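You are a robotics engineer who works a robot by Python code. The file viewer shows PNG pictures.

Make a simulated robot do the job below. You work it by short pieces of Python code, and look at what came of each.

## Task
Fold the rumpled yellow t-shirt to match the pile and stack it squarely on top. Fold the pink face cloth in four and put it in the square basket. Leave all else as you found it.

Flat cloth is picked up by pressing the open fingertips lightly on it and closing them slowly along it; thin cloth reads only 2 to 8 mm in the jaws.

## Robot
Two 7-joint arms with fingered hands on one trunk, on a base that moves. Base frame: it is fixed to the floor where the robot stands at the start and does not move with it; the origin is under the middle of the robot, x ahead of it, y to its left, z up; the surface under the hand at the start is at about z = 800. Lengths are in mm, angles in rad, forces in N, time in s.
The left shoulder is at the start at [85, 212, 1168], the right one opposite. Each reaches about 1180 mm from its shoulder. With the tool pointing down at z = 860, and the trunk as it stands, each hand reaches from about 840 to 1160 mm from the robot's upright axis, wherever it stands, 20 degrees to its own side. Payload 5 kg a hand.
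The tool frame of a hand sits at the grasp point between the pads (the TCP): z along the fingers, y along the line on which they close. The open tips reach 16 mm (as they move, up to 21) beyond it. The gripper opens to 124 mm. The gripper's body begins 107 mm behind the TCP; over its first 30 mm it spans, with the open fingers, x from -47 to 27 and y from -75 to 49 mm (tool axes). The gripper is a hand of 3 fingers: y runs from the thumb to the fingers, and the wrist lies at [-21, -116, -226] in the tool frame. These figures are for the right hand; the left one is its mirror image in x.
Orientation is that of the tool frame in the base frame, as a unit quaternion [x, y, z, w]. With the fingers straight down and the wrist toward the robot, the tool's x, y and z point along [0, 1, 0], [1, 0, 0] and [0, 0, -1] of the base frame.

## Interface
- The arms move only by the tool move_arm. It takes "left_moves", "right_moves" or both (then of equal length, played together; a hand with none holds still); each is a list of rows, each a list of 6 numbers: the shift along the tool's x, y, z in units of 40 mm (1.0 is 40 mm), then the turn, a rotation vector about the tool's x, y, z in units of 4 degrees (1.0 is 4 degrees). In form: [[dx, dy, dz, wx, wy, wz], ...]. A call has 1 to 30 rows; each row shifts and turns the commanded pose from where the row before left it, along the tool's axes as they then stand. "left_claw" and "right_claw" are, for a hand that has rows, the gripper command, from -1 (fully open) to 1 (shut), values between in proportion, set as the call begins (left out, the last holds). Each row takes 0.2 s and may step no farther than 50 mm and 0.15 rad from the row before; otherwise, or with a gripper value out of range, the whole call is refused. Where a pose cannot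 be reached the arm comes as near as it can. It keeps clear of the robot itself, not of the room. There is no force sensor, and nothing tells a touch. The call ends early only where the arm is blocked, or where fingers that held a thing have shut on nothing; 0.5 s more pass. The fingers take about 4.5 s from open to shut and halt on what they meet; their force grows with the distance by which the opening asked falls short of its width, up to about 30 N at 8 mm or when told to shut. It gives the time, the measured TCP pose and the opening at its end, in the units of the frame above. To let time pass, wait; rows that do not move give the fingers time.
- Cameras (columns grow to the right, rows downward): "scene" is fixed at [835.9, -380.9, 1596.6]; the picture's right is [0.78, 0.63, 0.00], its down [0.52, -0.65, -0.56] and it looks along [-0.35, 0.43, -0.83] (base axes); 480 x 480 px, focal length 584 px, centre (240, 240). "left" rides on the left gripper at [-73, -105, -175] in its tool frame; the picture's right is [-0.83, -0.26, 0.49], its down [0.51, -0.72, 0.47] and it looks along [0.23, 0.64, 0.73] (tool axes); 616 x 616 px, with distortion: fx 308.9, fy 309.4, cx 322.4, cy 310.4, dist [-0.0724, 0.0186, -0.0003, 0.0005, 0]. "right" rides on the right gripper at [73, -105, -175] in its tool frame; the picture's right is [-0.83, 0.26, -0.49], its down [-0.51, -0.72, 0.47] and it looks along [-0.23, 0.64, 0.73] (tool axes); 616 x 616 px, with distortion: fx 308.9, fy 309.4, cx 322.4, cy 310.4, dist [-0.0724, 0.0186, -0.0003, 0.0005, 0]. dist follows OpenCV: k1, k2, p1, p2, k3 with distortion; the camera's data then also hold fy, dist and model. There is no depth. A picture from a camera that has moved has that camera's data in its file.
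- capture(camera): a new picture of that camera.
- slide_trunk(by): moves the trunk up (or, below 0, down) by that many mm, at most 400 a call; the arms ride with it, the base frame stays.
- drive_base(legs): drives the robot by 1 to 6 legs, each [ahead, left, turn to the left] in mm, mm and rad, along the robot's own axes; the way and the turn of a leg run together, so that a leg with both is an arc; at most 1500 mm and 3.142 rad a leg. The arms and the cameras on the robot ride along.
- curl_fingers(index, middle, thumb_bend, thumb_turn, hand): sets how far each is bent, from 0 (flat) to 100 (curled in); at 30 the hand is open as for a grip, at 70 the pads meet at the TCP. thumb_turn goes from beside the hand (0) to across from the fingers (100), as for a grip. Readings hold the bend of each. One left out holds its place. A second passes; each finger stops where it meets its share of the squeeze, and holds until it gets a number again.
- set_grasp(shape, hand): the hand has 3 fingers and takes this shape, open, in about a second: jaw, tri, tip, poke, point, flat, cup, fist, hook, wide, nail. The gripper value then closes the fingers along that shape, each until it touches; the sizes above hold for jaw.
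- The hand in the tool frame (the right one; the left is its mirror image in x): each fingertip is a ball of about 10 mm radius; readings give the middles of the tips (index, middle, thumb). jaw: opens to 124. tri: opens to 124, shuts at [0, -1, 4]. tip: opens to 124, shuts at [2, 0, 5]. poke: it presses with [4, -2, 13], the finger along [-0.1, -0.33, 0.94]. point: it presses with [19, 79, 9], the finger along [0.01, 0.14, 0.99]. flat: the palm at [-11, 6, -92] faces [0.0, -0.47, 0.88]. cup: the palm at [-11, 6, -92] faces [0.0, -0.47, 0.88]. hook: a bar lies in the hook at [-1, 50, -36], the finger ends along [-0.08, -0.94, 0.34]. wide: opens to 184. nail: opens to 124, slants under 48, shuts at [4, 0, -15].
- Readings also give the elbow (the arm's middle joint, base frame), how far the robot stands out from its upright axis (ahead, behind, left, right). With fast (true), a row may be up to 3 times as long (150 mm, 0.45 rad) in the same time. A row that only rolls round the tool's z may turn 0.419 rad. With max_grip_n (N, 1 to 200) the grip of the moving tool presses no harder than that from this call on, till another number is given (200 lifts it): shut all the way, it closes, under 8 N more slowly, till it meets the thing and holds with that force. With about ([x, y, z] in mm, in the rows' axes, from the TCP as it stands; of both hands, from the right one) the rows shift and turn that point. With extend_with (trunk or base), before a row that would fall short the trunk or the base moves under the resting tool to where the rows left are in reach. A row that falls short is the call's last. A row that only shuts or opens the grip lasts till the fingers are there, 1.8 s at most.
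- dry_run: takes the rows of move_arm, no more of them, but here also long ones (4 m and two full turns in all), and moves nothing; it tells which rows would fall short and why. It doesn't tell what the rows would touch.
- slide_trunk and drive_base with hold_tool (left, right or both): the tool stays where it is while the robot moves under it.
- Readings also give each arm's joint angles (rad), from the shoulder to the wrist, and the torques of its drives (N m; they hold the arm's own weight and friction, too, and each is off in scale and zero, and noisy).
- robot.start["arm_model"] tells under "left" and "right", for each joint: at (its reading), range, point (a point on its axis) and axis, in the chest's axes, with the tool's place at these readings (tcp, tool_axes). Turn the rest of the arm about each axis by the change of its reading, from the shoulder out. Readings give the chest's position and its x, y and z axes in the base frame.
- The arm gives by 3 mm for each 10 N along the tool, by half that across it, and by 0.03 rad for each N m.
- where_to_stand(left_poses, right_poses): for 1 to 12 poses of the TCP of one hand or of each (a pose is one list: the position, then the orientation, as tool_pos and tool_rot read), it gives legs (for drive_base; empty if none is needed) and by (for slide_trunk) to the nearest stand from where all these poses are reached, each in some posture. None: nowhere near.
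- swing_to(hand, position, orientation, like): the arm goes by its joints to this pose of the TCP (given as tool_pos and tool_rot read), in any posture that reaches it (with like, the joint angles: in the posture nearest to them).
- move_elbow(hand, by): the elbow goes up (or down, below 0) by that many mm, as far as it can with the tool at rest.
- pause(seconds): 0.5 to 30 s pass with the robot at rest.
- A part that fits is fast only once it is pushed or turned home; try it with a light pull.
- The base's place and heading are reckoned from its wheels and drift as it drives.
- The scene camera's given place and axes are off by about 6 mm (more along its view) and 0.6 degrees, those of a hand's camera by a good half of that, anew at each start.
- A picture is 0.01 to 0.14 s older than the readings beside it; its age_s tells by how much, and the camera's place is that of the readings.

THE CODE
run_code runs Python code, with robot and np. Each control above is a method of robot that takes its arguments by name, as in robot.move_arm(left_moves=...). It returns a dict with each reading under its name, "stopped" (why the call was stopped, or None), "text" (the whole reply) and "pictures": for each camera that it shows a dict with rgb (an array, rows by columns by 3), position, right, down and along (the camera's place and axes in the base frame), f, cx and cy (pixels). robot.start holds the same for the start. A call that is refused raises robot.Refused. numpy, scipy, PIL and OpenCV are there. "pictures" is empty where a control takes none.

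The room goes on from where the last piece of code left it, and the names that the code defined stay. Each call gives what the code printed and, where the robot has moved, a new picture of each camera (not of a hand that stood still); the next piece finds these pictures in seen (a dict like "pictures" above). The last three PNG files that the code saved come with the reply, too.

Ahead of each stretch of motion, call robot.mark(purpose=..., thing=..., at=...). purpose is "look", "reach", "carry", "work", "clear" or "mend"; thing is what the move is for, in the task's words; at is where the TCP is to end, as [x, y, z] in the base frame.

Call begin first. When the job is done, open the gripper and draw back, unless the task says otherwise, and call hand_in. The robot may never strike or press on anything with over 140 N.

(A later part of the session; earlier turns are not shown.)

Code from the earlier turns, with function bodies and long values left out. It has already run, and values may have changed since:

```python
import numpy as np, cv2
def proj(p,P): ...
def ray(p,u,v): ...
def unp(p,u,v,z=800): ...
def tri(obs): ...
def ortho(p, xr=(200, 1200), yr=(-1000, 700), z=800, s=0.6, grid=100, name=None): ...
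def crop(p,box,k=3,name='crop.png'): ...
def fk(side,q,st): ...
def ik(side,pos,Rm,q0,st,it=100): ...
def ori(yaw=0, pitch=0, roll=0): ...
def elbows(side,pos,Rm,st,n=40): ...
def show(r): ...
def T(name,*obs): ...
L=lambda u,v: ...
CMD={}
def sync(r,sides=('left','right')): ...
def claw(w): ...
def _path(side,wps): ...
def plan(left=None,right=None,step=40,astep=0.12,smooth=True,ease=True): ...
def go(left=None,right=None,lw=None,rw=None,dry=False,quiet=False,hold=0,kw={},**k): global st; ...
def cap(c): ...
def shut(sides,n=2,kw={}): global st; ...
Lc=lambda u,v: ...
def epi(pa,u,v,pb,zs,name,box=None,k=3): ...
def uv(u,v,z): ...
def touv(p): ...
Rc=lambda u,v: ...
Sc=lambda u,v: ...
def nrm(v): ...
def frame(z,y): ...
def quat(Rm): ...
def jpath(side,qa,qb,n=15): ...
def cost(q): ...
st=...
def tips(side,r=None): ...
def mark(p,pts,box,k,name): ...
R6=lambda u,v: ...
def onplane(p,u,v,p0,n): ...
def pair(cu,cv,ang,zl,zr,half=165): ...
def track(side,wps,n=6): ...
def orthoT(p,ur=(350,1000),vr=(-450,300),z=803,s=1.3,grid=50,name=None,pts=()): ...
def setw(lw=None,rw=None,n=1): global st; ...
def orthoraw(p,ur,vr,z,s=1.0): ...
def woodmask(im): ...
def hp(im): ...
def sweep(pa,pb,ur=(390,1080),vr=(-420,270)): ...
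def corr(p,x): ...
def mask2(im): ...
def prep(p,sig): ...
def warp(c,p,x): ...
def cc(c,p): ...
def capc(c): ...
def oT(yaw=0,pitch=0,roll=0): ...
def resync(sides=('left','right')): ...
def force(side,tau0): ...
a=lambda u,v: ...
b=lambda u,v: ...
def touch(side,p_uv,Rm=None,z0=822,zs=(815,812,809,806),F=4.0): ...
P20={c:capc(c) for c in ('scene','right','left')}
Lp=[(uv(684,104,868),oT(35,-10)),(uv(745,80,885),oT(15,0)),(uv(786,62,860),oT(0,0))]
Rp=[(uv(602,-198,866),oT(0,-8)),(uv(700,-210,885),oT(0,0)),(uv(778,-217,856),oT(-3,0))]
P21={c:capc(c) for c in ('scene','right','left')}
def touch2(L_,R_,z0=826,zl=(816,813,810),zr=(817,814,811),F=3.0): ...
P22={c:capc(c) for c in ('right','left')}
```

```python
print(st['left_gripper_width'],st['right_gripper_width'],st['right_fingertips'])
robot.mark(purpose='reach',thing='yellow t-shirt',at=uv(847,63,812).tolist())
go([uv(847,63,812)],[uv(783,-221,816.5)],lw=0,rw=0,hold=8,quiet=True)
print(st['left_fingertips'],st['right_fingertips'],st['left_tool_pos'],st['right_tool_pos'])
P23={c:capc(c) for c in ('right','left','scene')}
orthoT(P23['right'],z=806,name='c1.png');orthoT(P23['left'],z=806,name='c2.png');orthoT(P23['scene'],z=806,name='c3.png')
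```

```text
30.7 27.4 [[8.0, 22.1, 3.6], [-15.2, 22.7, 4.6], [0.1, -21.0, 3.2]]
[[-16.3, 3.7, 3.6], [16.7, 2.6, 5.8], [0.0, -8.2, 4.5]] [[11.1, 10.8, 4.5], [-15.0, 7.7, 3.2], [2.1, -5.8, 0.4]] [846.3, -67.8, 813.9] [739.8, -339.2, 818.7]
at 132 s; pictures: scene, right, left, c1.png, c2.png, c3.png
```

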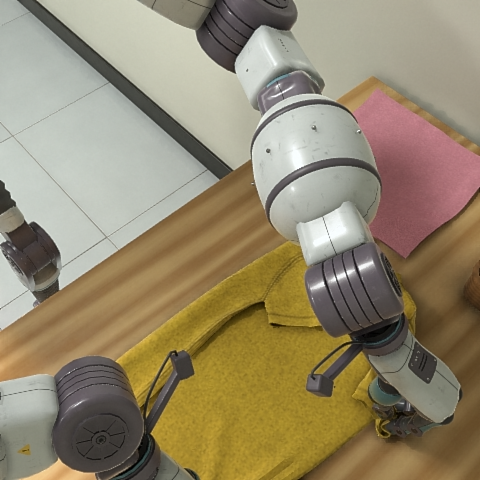

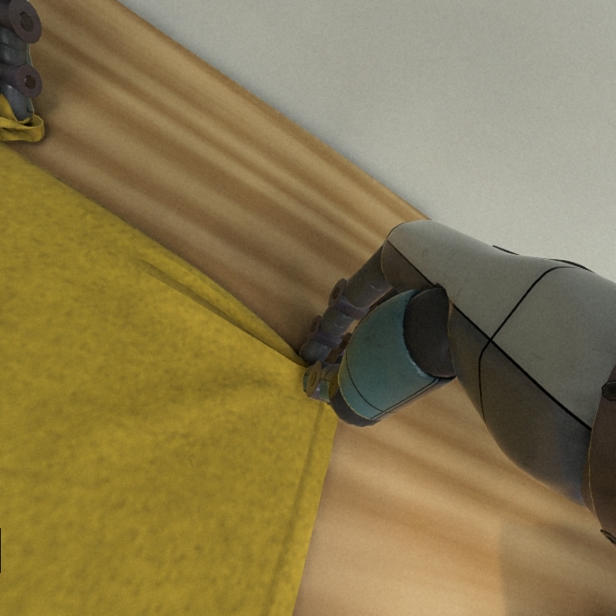

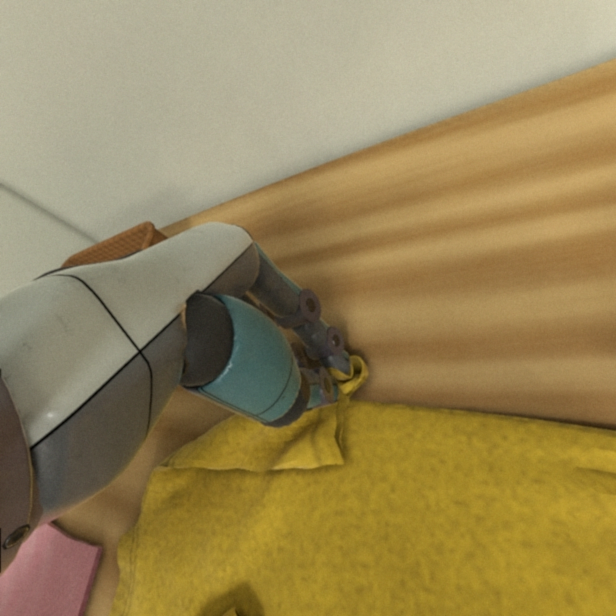

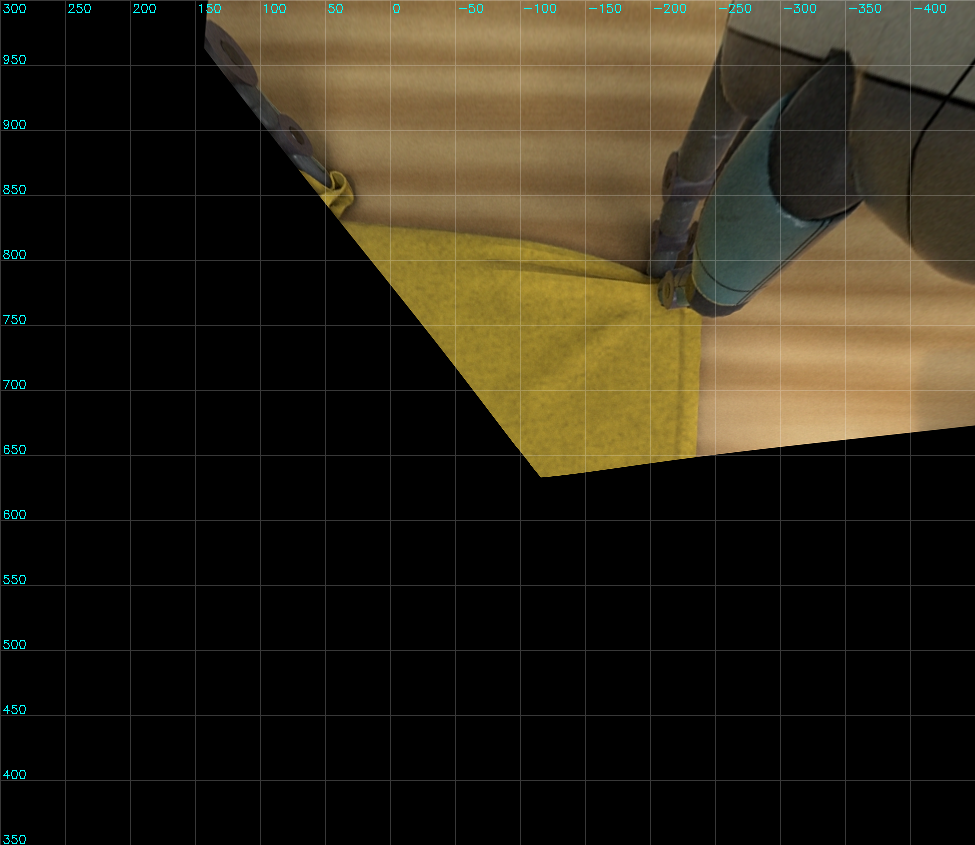

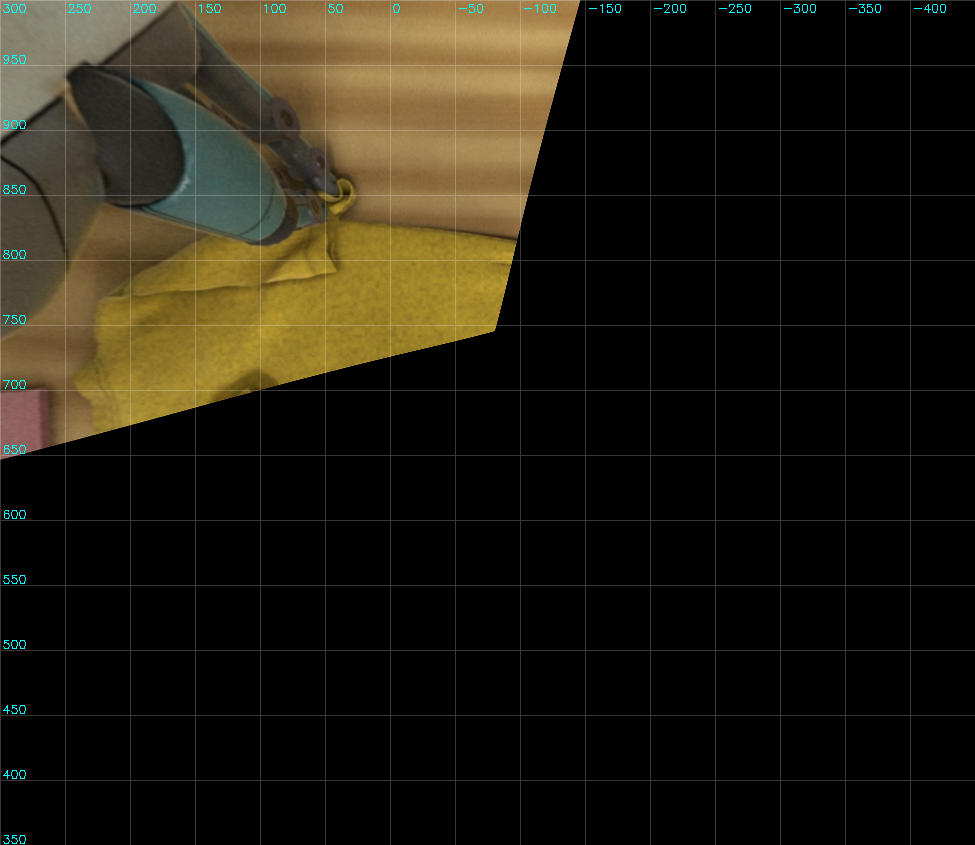

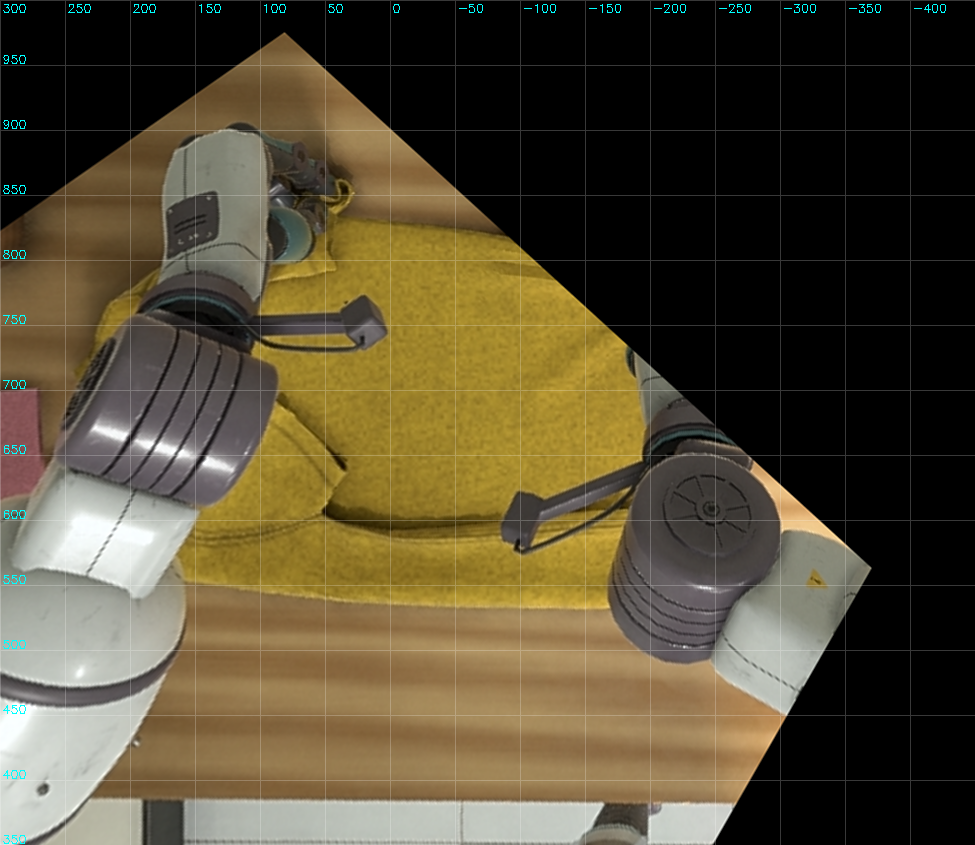

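```python
Lp=[(uv(828,66,865),oT(18,-2)),(uv(772,71,912),oT(6,0))]
Rp=[(uv(773,-220,846),oT(-4,0)),(uv(742,-218,866),oT(-4,0))]
robot.mark(purpose='work',thing='yellow t-shirt',at=uv(620,82,836).tolist())
go(Lp,Rp,step=22,quiet=True)
print(st['left_fingertips'],st['right_fingertips'])
```

```text
[[-11.2, 8.2, 5.3], [9.8, 5.8, 6.6], [-2.5, -9.2, 4.5]] [[3.3, 12.3, 4.4], [-16.0, 6.8, 2.8], [0.0, -6.3, 0.8]]
at 134 s; pictures: scene, right, left
```

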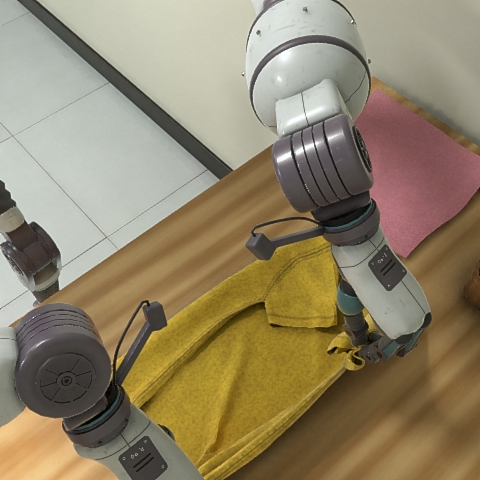

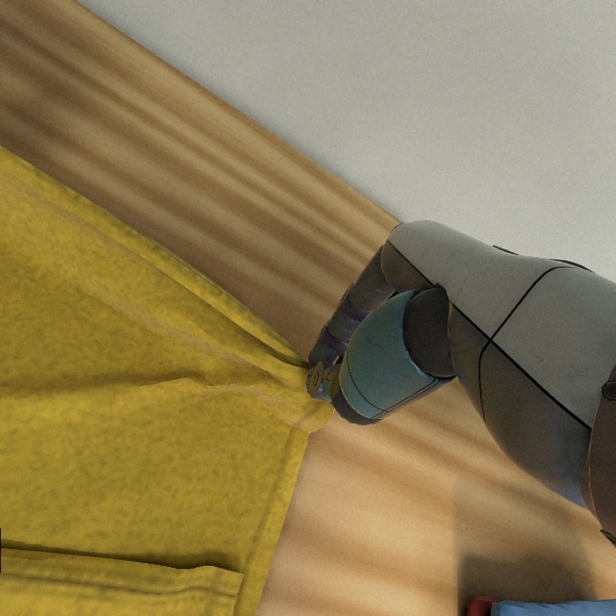

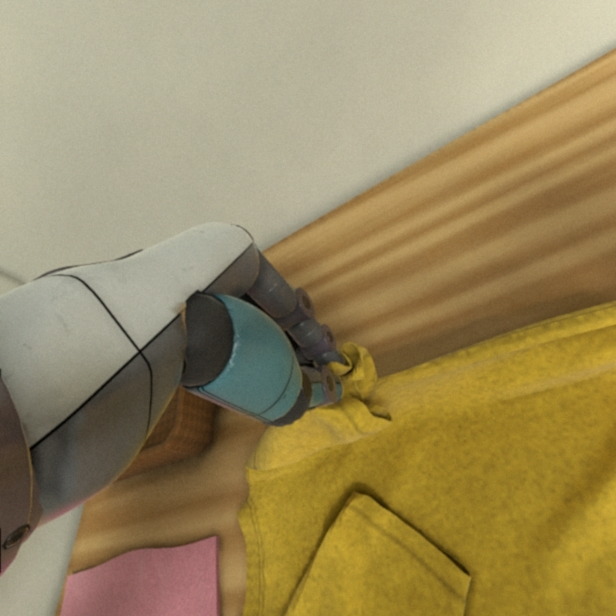

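```python
Lp=[(uv(700,76,905),oT(-8,3)),(uv(650,80,868),oT(-18,6)),(uv(632,82,838),oT(-22,8))]
Rp=[(uv(705,-215,862),oT(-4,4)),(uv(675,-213,846),oT(-4,8)),(uv(660,-212,830),oT(-4,10))]
robot.mark(purpose='work',thing='yellow t-shirt',at=Lp[-1][0].tolist())
go(Lp,Rp,step=20,quiet=True)
P24={c:capc(c) for c in ('right','left','scene')}
orthoT(P24['right'],z=808,name='c1.png');orthoT(P24['left'],z=808,name='c2.png');orthoT(P24['scene'],z=808,name='c3.png')
```

```text
at 136 s; pictures: scene, right, left, c1.png, c2.png, c3.png
```

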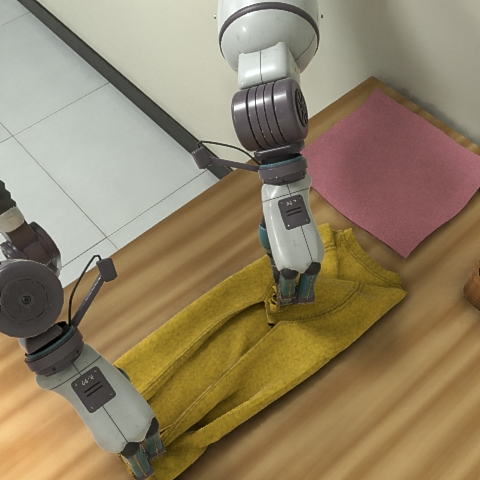

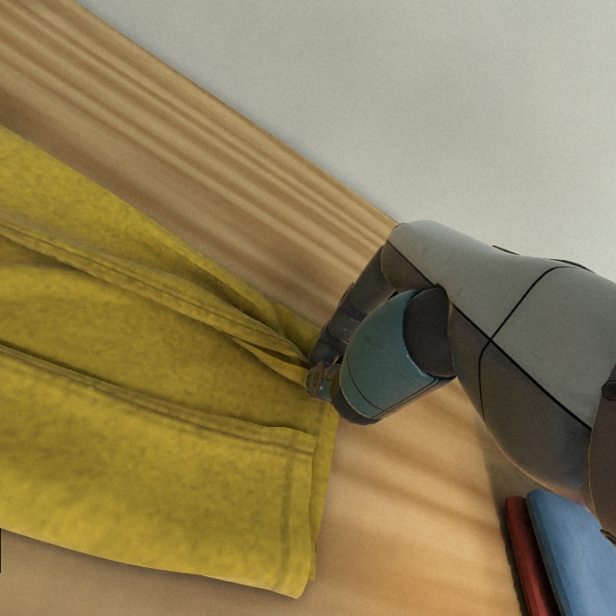

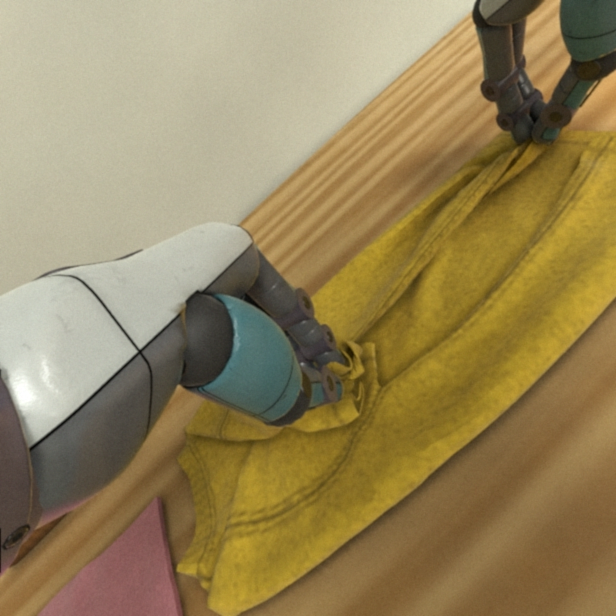

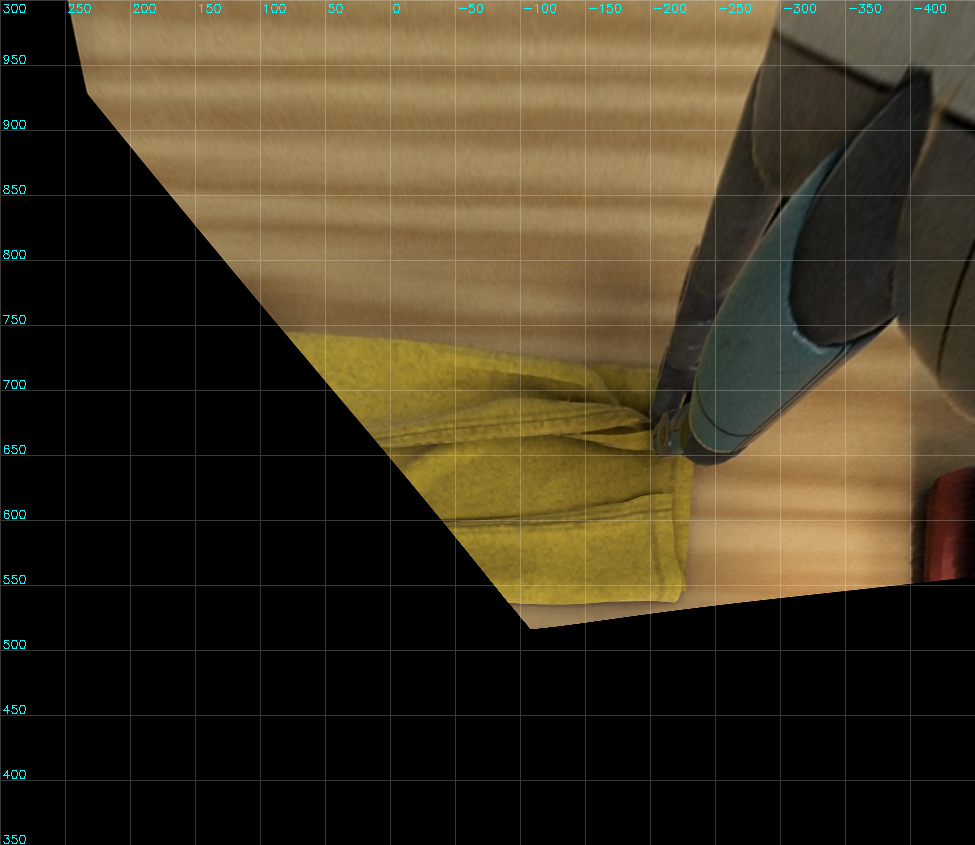

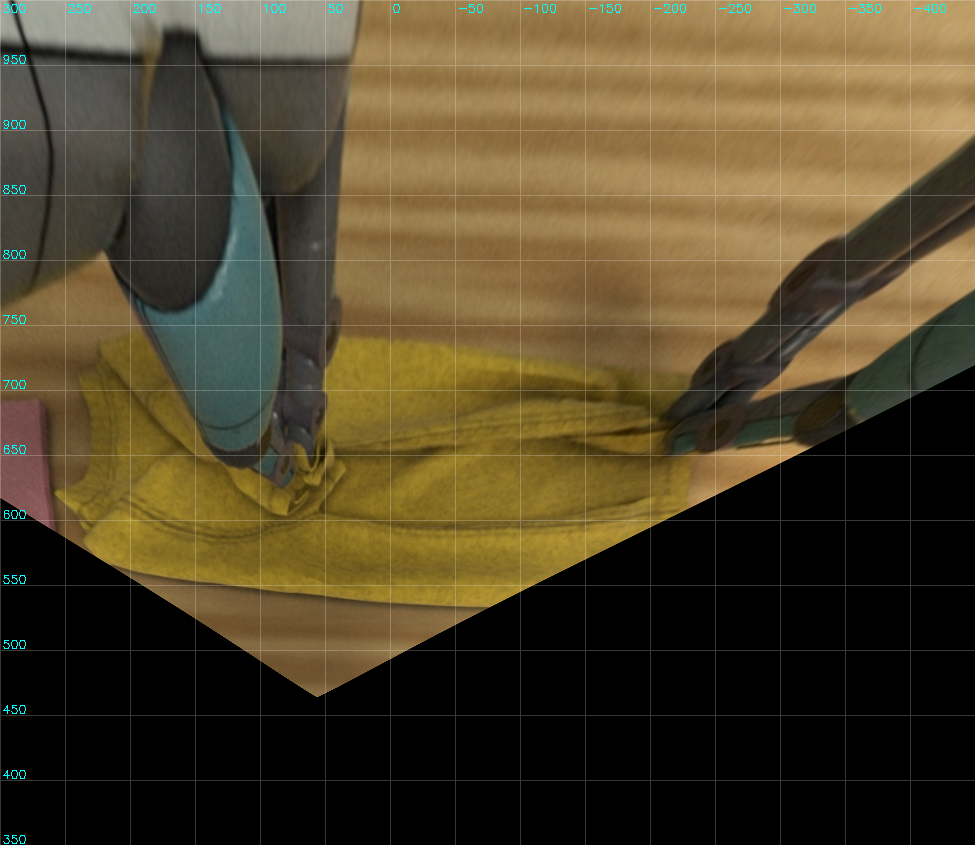

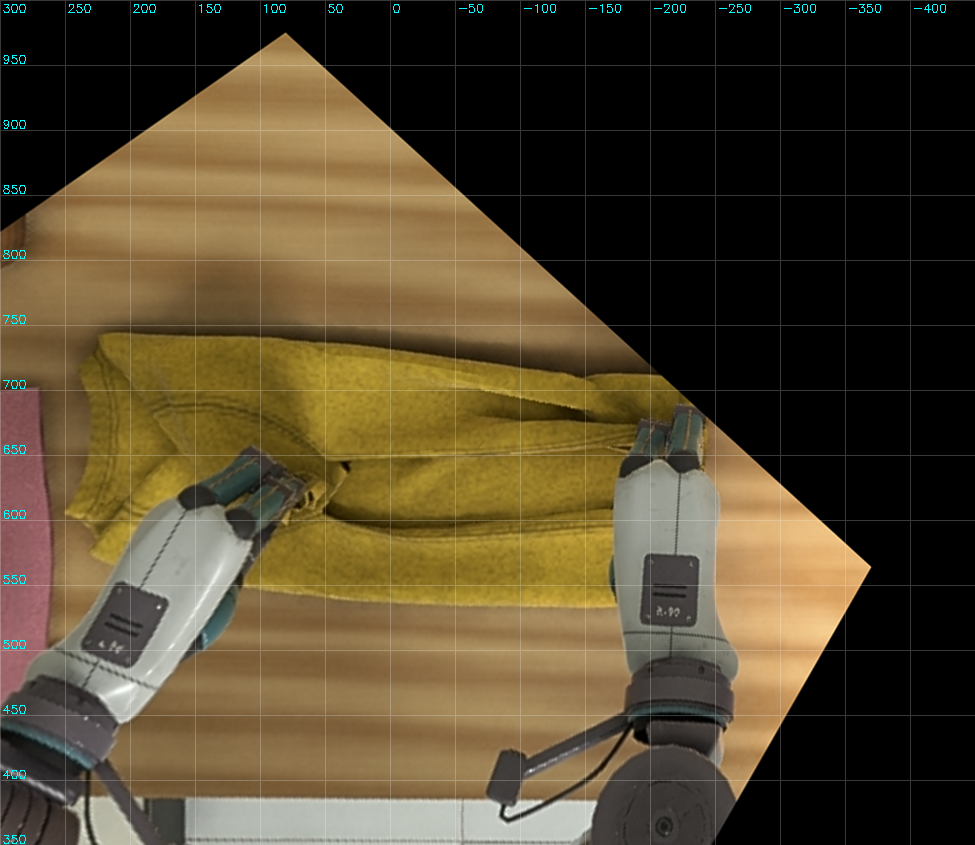

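```python
robot.mark(purpose='work',thing='yellow t-shirt',at=uv(642,84,834).tolist())
go([uv(642,84,834)],[uv(676,-213,827)],step=10,quiet=True)
robot.mark(purpose='clear',thing='yellow t-shirt',at=uv(620,40,920).tolist())
setw(28,26);resync()
go([(uv(642,84,880),oT(-24,6)),(uv(625,40,925),oT(-40,0))],[(uv(676,-213,870),oT(-2,8)),(uv(670,-235,915),oT(25,0))],step=30,quiet=True)
P25={c:capc(c) for c in ('right','left','scene')}
orthoT(P25['right'],z=808,name='c1.png');orthoT(P25['left'],z=808,name='c2.png');orthoT(P25['scene'],z=808,name='c3.png')
```

```text
at 140 s; pictures: scene, right, left, c1.png, c2.png, c3.png
```

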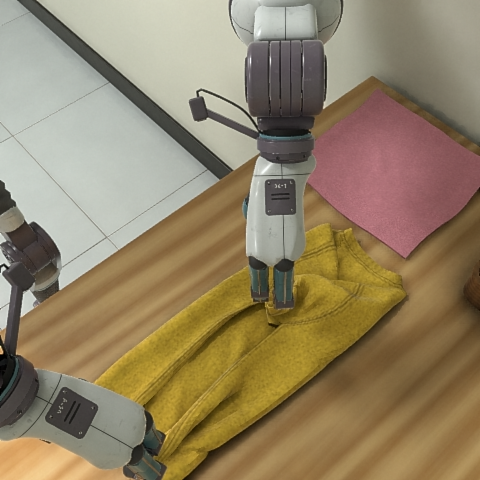

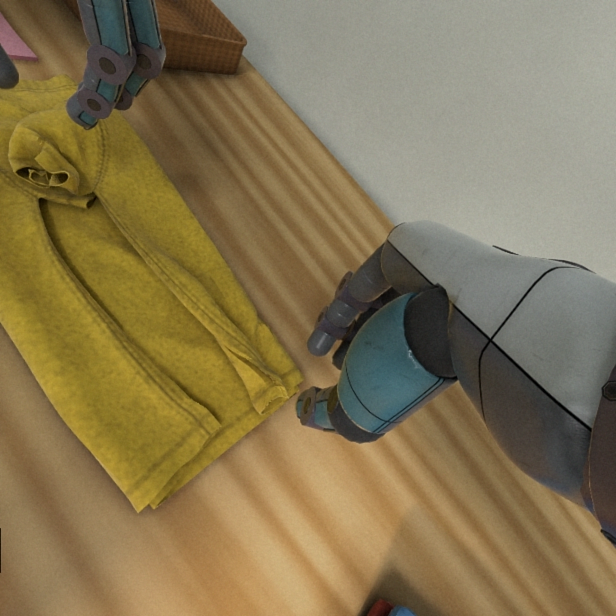

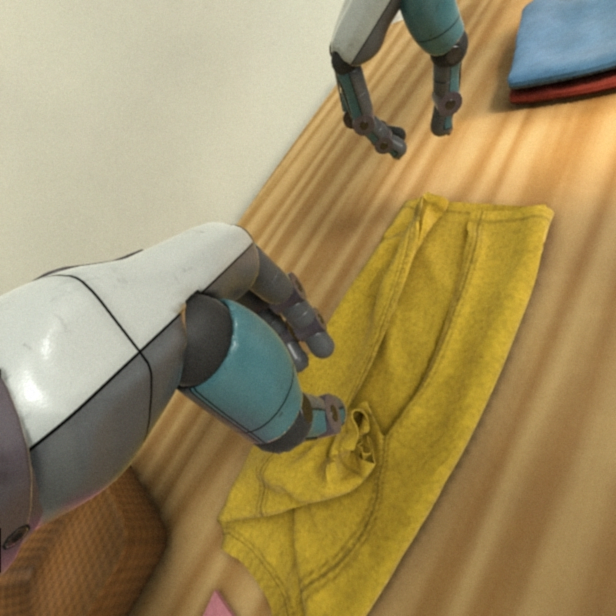

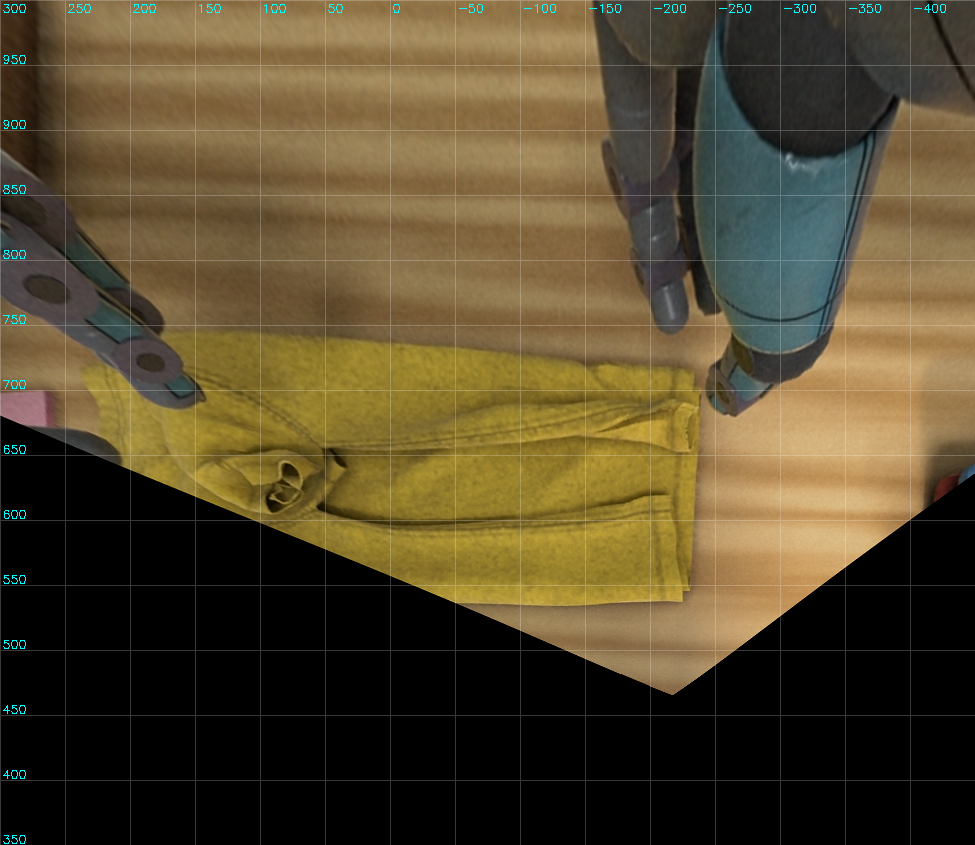

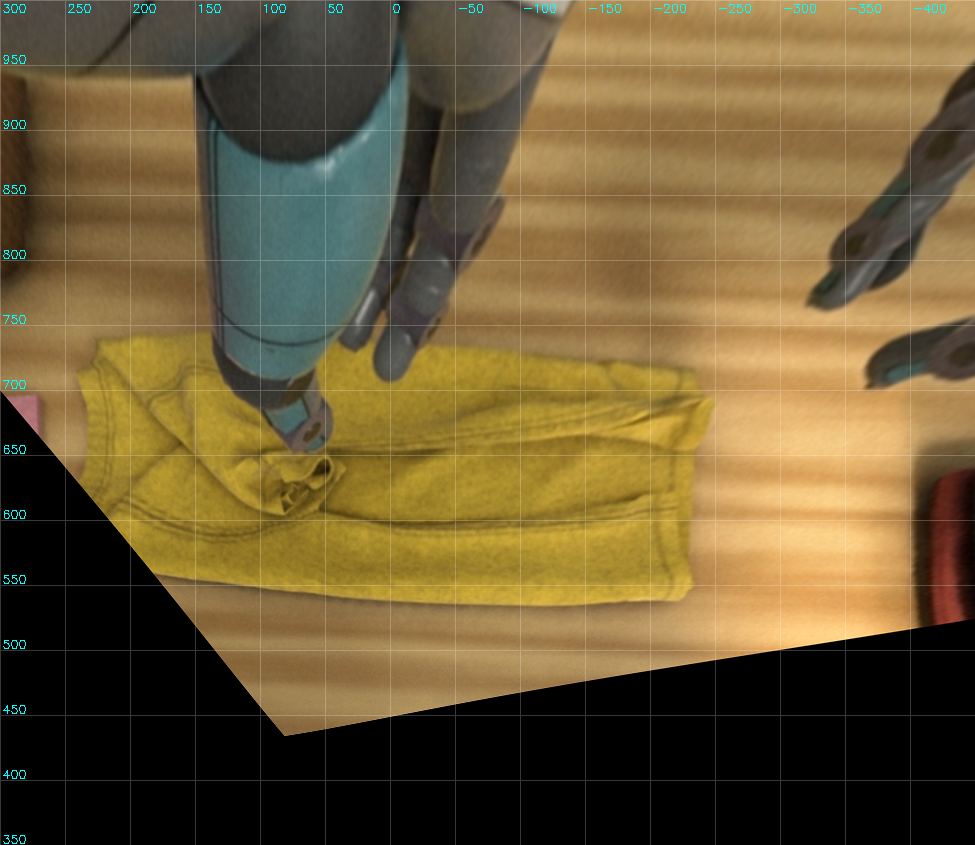

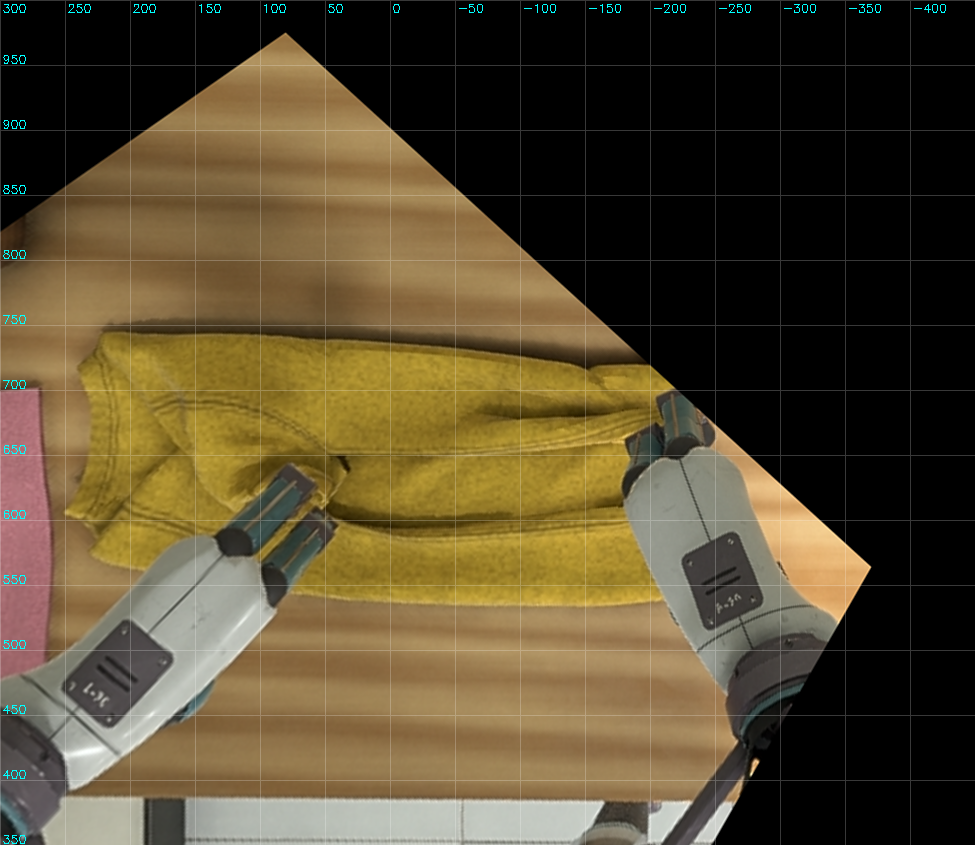

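```python
crop(P25['right'],(0,90,140,230),7,'c1.png');crop(P25['left'],(230,380,410,560),5,'c2.png');crop(P25['right'],(120,330,320,530),5,'c3.png')
```

```text
at 140 s; pictures: c1.png, c2.png, c3.png
```

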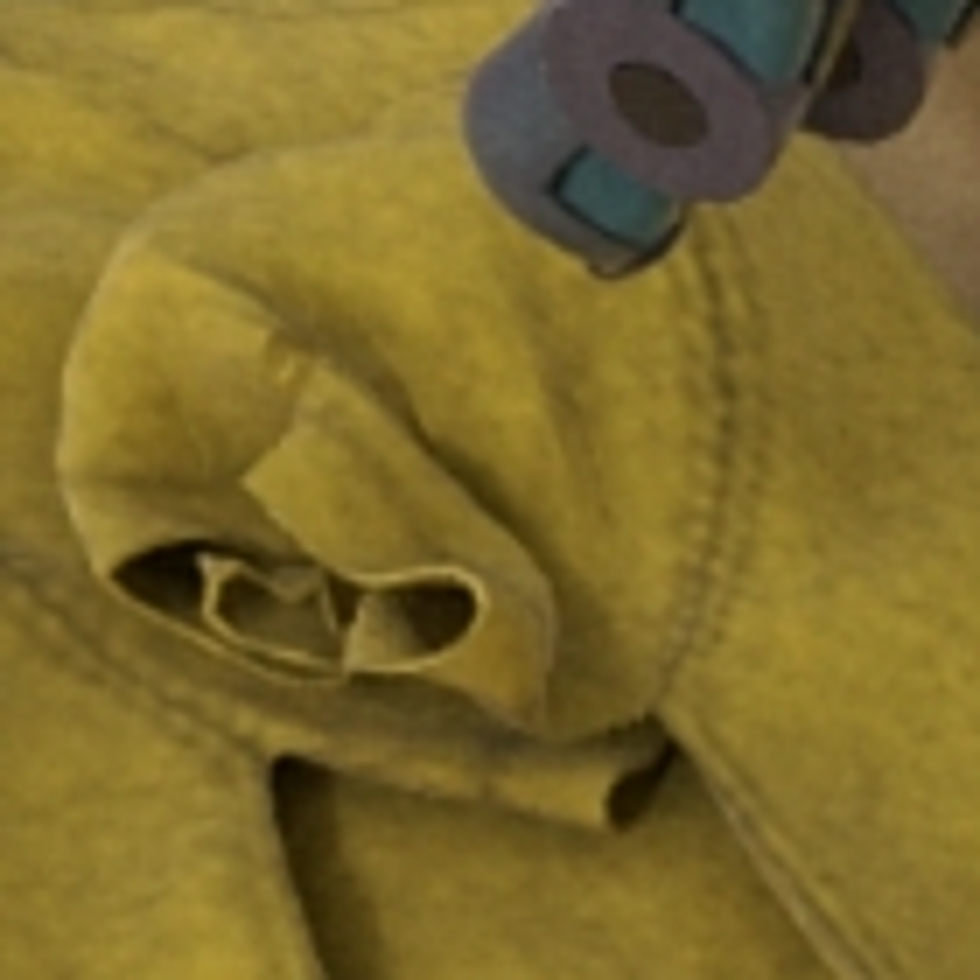

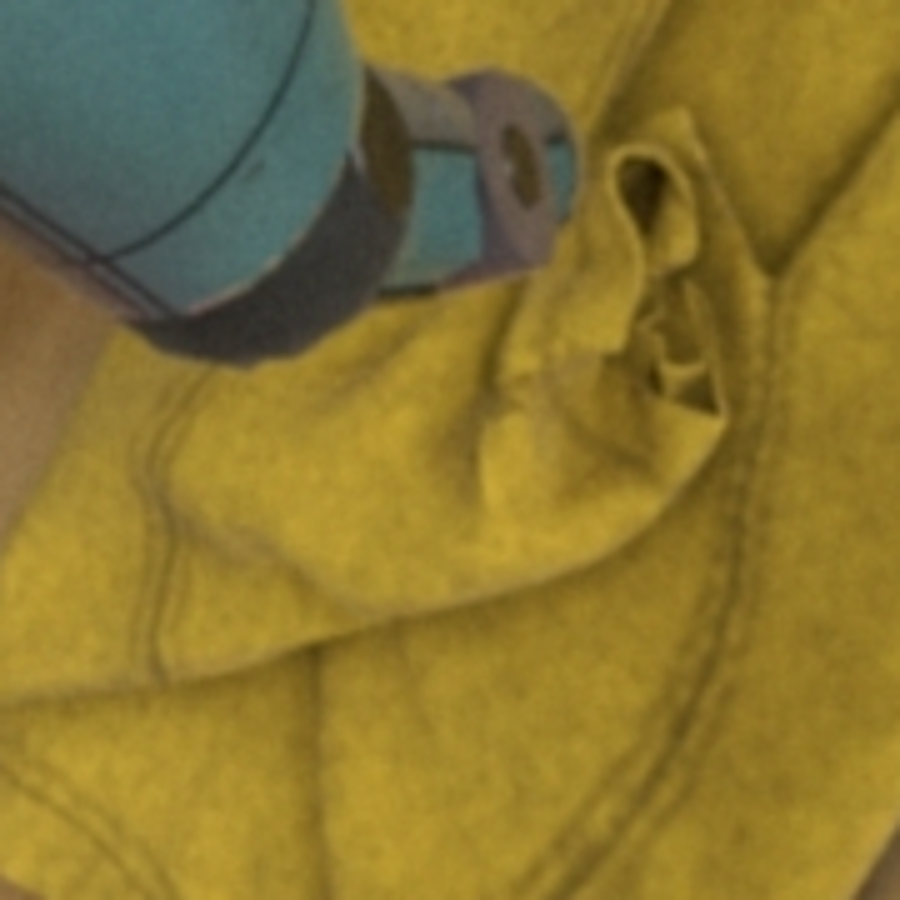

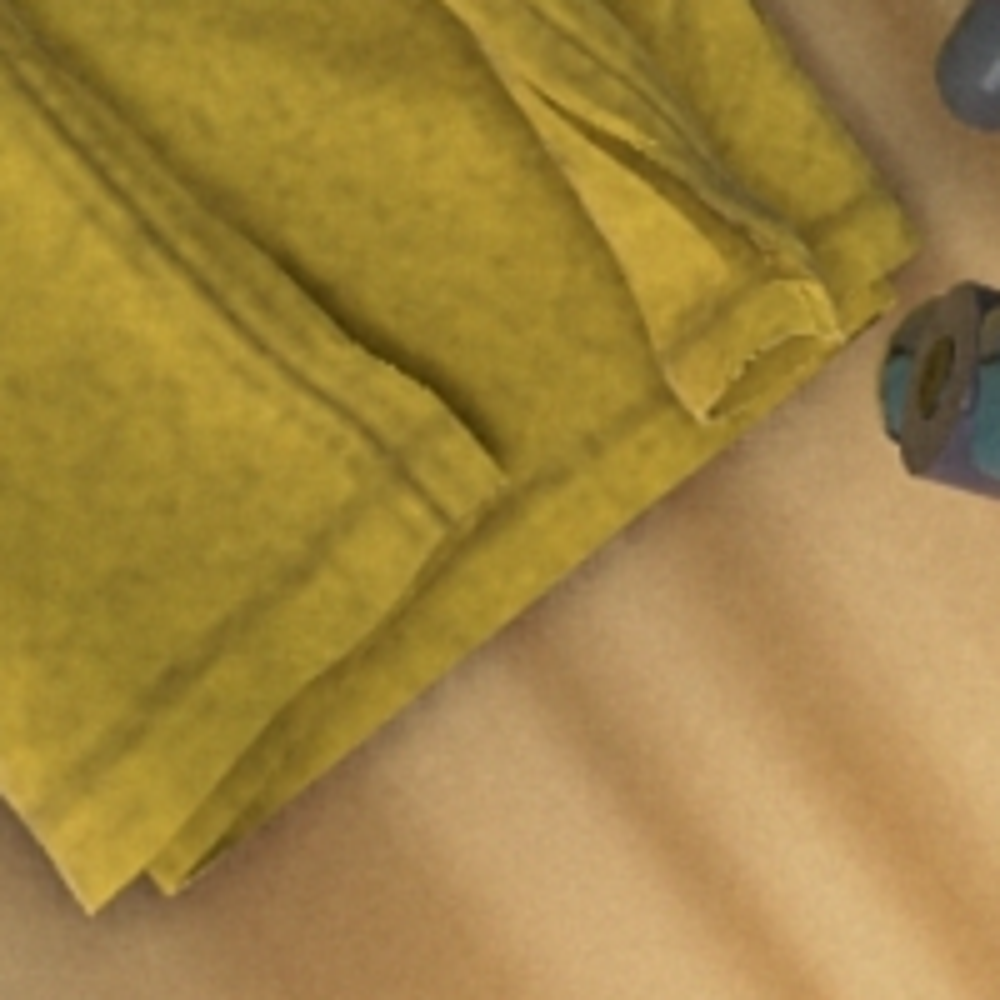

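```python
a=lambda u,v:(P25['right'],u/7-.4,90+v/7-.4);b=lambda u,v:(P25['left'],230+u/5-.4,380+v/5-.4)
for n,o in [('cuff tip',(a(110,578),b(722,418))),('cuff loop',(a(482,600),b(625,152))),('cuff mid',(a(245,483),b(620,350))),('near armpit',(a(272,762),b(775,280))),('near sleeve corner',(a(620,828),b(685,110))),('hem near',((P25['right'],138,512),(P25['left'],552,208))),('hem far',((P25['right'],303,378),(P25['left'],408,200)))]:
    X,e=tri(o);print(n,touv(X).round(),e)
```

```text
cuff tip [602.  80. 817.] [0.8, 0.8]
cuff loop [632.  47. 838.] [0.7, 0.7]
cuff mid [619.  78. 831.] [0.6, 0.6]
near armpit [608.  55. 808.] [0.8, 0.8]
near sleeve corner [641.  34. 807.] [0.9, 0.9]
hem near [ 539. -225.  812.] [1.2, 1.2]
hem far [ 711. -233.  811.] [1.1, 1.1]
at 140 s; pictures: none, as the robot has not moved
```

```python
resync()
robot.mark(purpose='work',thing='yellow t-shirt',at=uv(622,62,827).tolist())
Lp=[(uv(642,64,868),oT(-15,0)),(uv(634,63,846),oT(-12,0)),(uv(622,62,827),oT(-12,0))]
Rp=[(uv(600,-235,900),oT(42,0)),(uv(568,-218,878),oT(48,0)),(uv(556,-211,862),oT(50,0))]
go(Lp,Rp,lw=6,rw=36,step=16,quiet=True)
print(touv(st['left_tool_pos']),st['left_fingertips'])
robot.mark(purpose='reach',thing='yellow t-shirt',at=uv(697,-214,815).tolist())
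Lp=[(uv(622,60,880),oT(-15,0)),(uv(670,-90,905),oT(-40,0)),(uv(697,-212,862),oT(-55,0))]
go(Lp,dry=True)
go(Lp[:1],quiet=True)
go(Lp[1:],lw=36,step=35)
P26={c:capc(c) for c in ('right','left','scene')}
orthoT(P26['right'],(480,760),(-300,-20),810,3.2,20,'c1.png',[touv(t) for t in [*tips('right'),*tips('left')]]);orthoT(P26['left'],(480,760),(-300,-20),810,3.2,20,'c2.png',[touv(t) for t in [*tips('right'),*tips('left')]])
```

```text
[622.28  61.73 827.4 ] [[-8.7, 11.6, 5.4], [16.3, 13.1, 4.2], [-0.3, -14.0, 3.9]]
10 rows: every row is in reach
left fingertips at the last pose, as now bent (base frame): [[654.0, -331.0, 857.0], [677.0, -321.0, 858.0], [651.0, -304.0, 858.0]]
left err [ 0.9 -1.3  0.6] [0.2 0.1 0. ]
left pos [657.3, -317.4, 862.6] z [-0.  0. -1.] y [ 0.44 -0.9  -0.  ] w 37.3 elb [407.9, 180.9, 1079.9] q [ 1.33  0.61 -1.19  1.69  1.08 -0.99  0.02]
right pos [517.1, -294.0, 862.7] z [-0. -0. -1.] y [ 0.76  0.66 -0.  ] w 33.0 elb [277.0, -777.0, 1208.1] q [ 1.7   0.74 -1.8   2.08  0.78 -0.8   0.76]
stopped None clock 146.0 chest [-22.8, -215.4, 1310.1] base [-58.8, -210.0, -0.151]
at 146 s; pictures: scene, right, left, c1.png, c2.png
```

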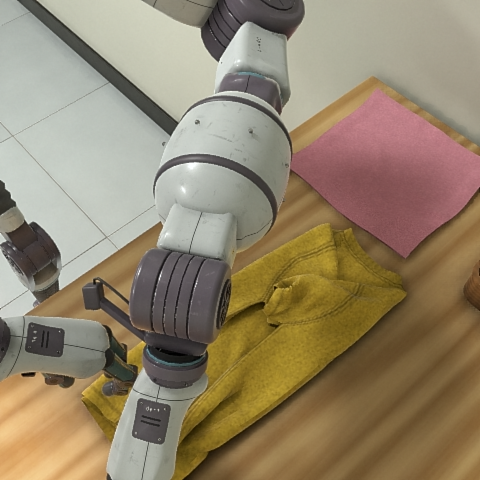

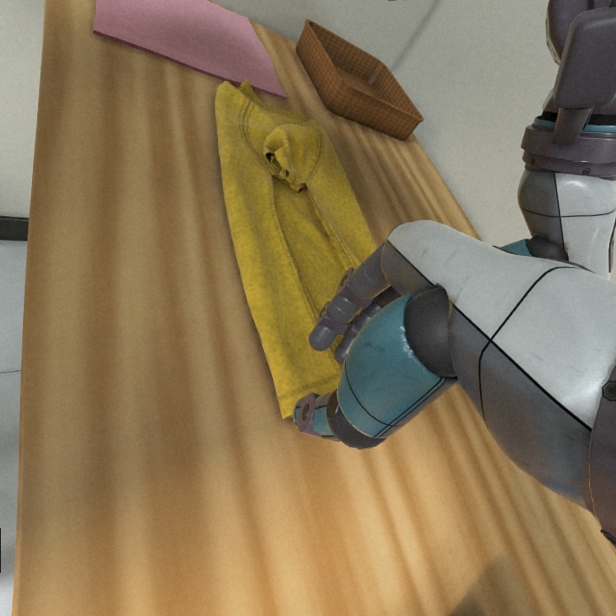

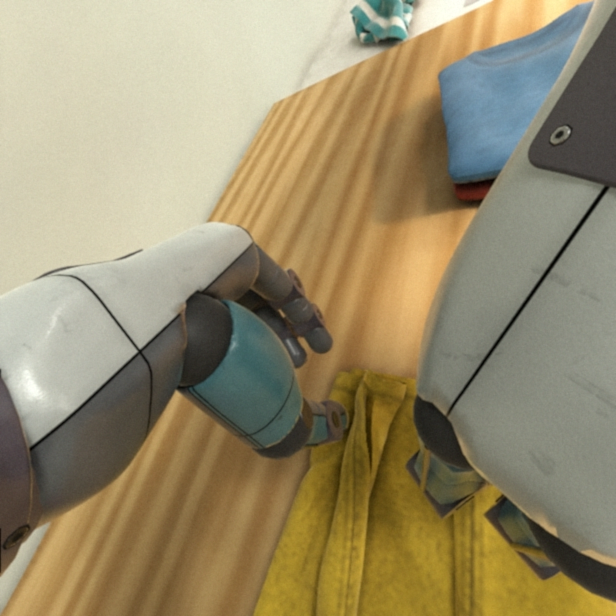

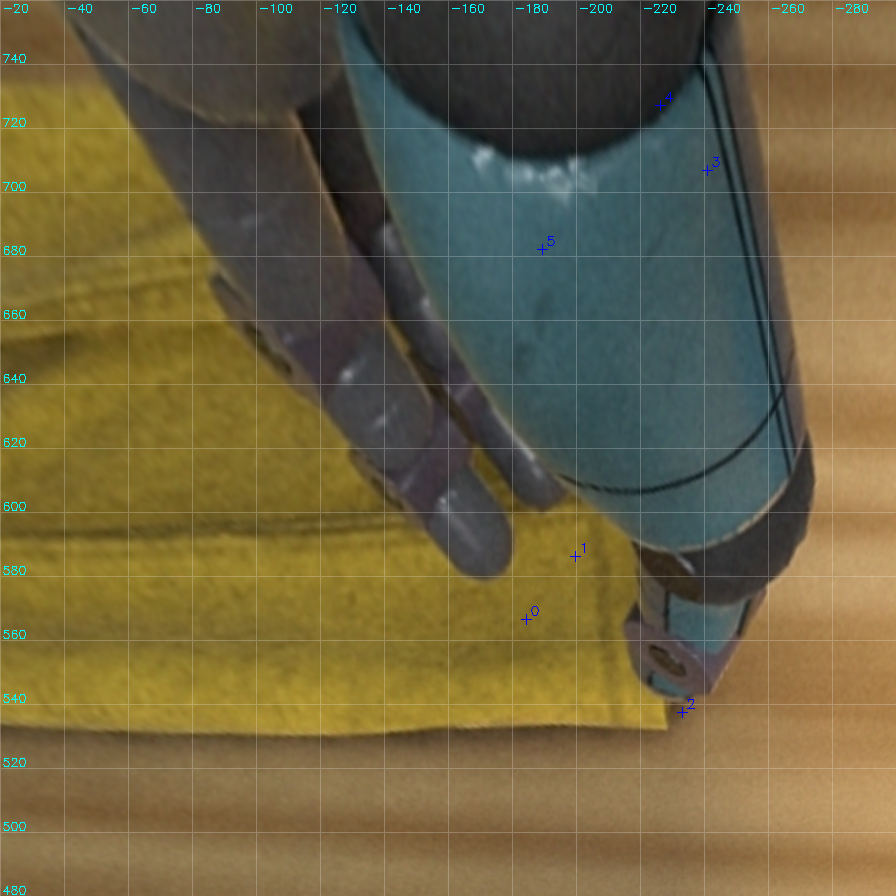

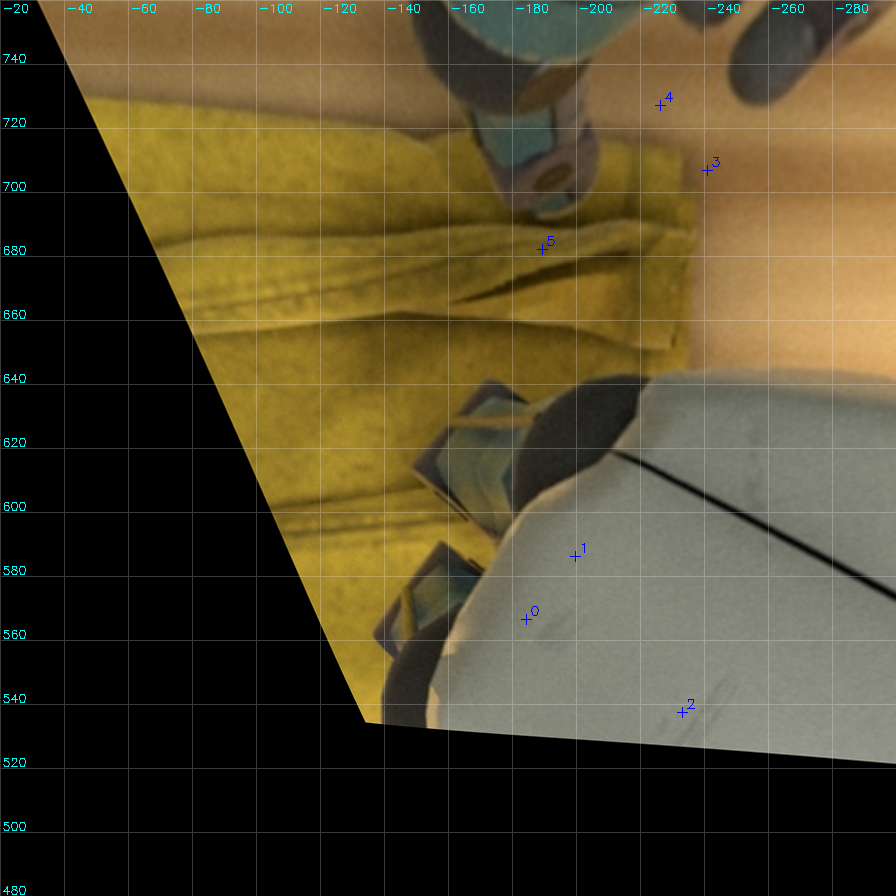

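```python
resync()
robot.mark(purpose='reach',thing='yellow t-shirt',at=uv(699,-214,815).tolist())
go([(uv(699,-214,830),oT(-55,-4))],[(uv(544,-213,832),oT(42,6))],step=18,quiet=True)
touch2((699,-214),(544,-213),zl=(815,812,809),zr=(817,814,811))
print(st['left_fingertips'],st['right_fingertips'])
P27={c:capc(c) for c in ('right','left')}
crop(P27['left'],(220,280,440,480),4,'c1.png');crop(P27['right'],(200,280,440,480),4,'c2.png')
```

```text
left 815 [ 697.7 -213.6  816.1] 0.8 [ 1.7 -1.5  0.7]
right 817 [ 543.4 -212.6  820.5] 3.2 [-1.3  0.1  8. ]
left 812 [ 698.1 -213.8  815. ] 2.7 [ 2.  -1.7  6.6]
[[-9.1, 28.0, 4.9], [15.9, 27.6, 4.2], [0.5, -28.5, 3.3]] [[9.5, 27.3, 5.4], [-15.4, 28.4, 5.4], [0.3, -29.8, 2.8]]
at 148 s; pictures: scene, right, left, c1.png, c2.png
```

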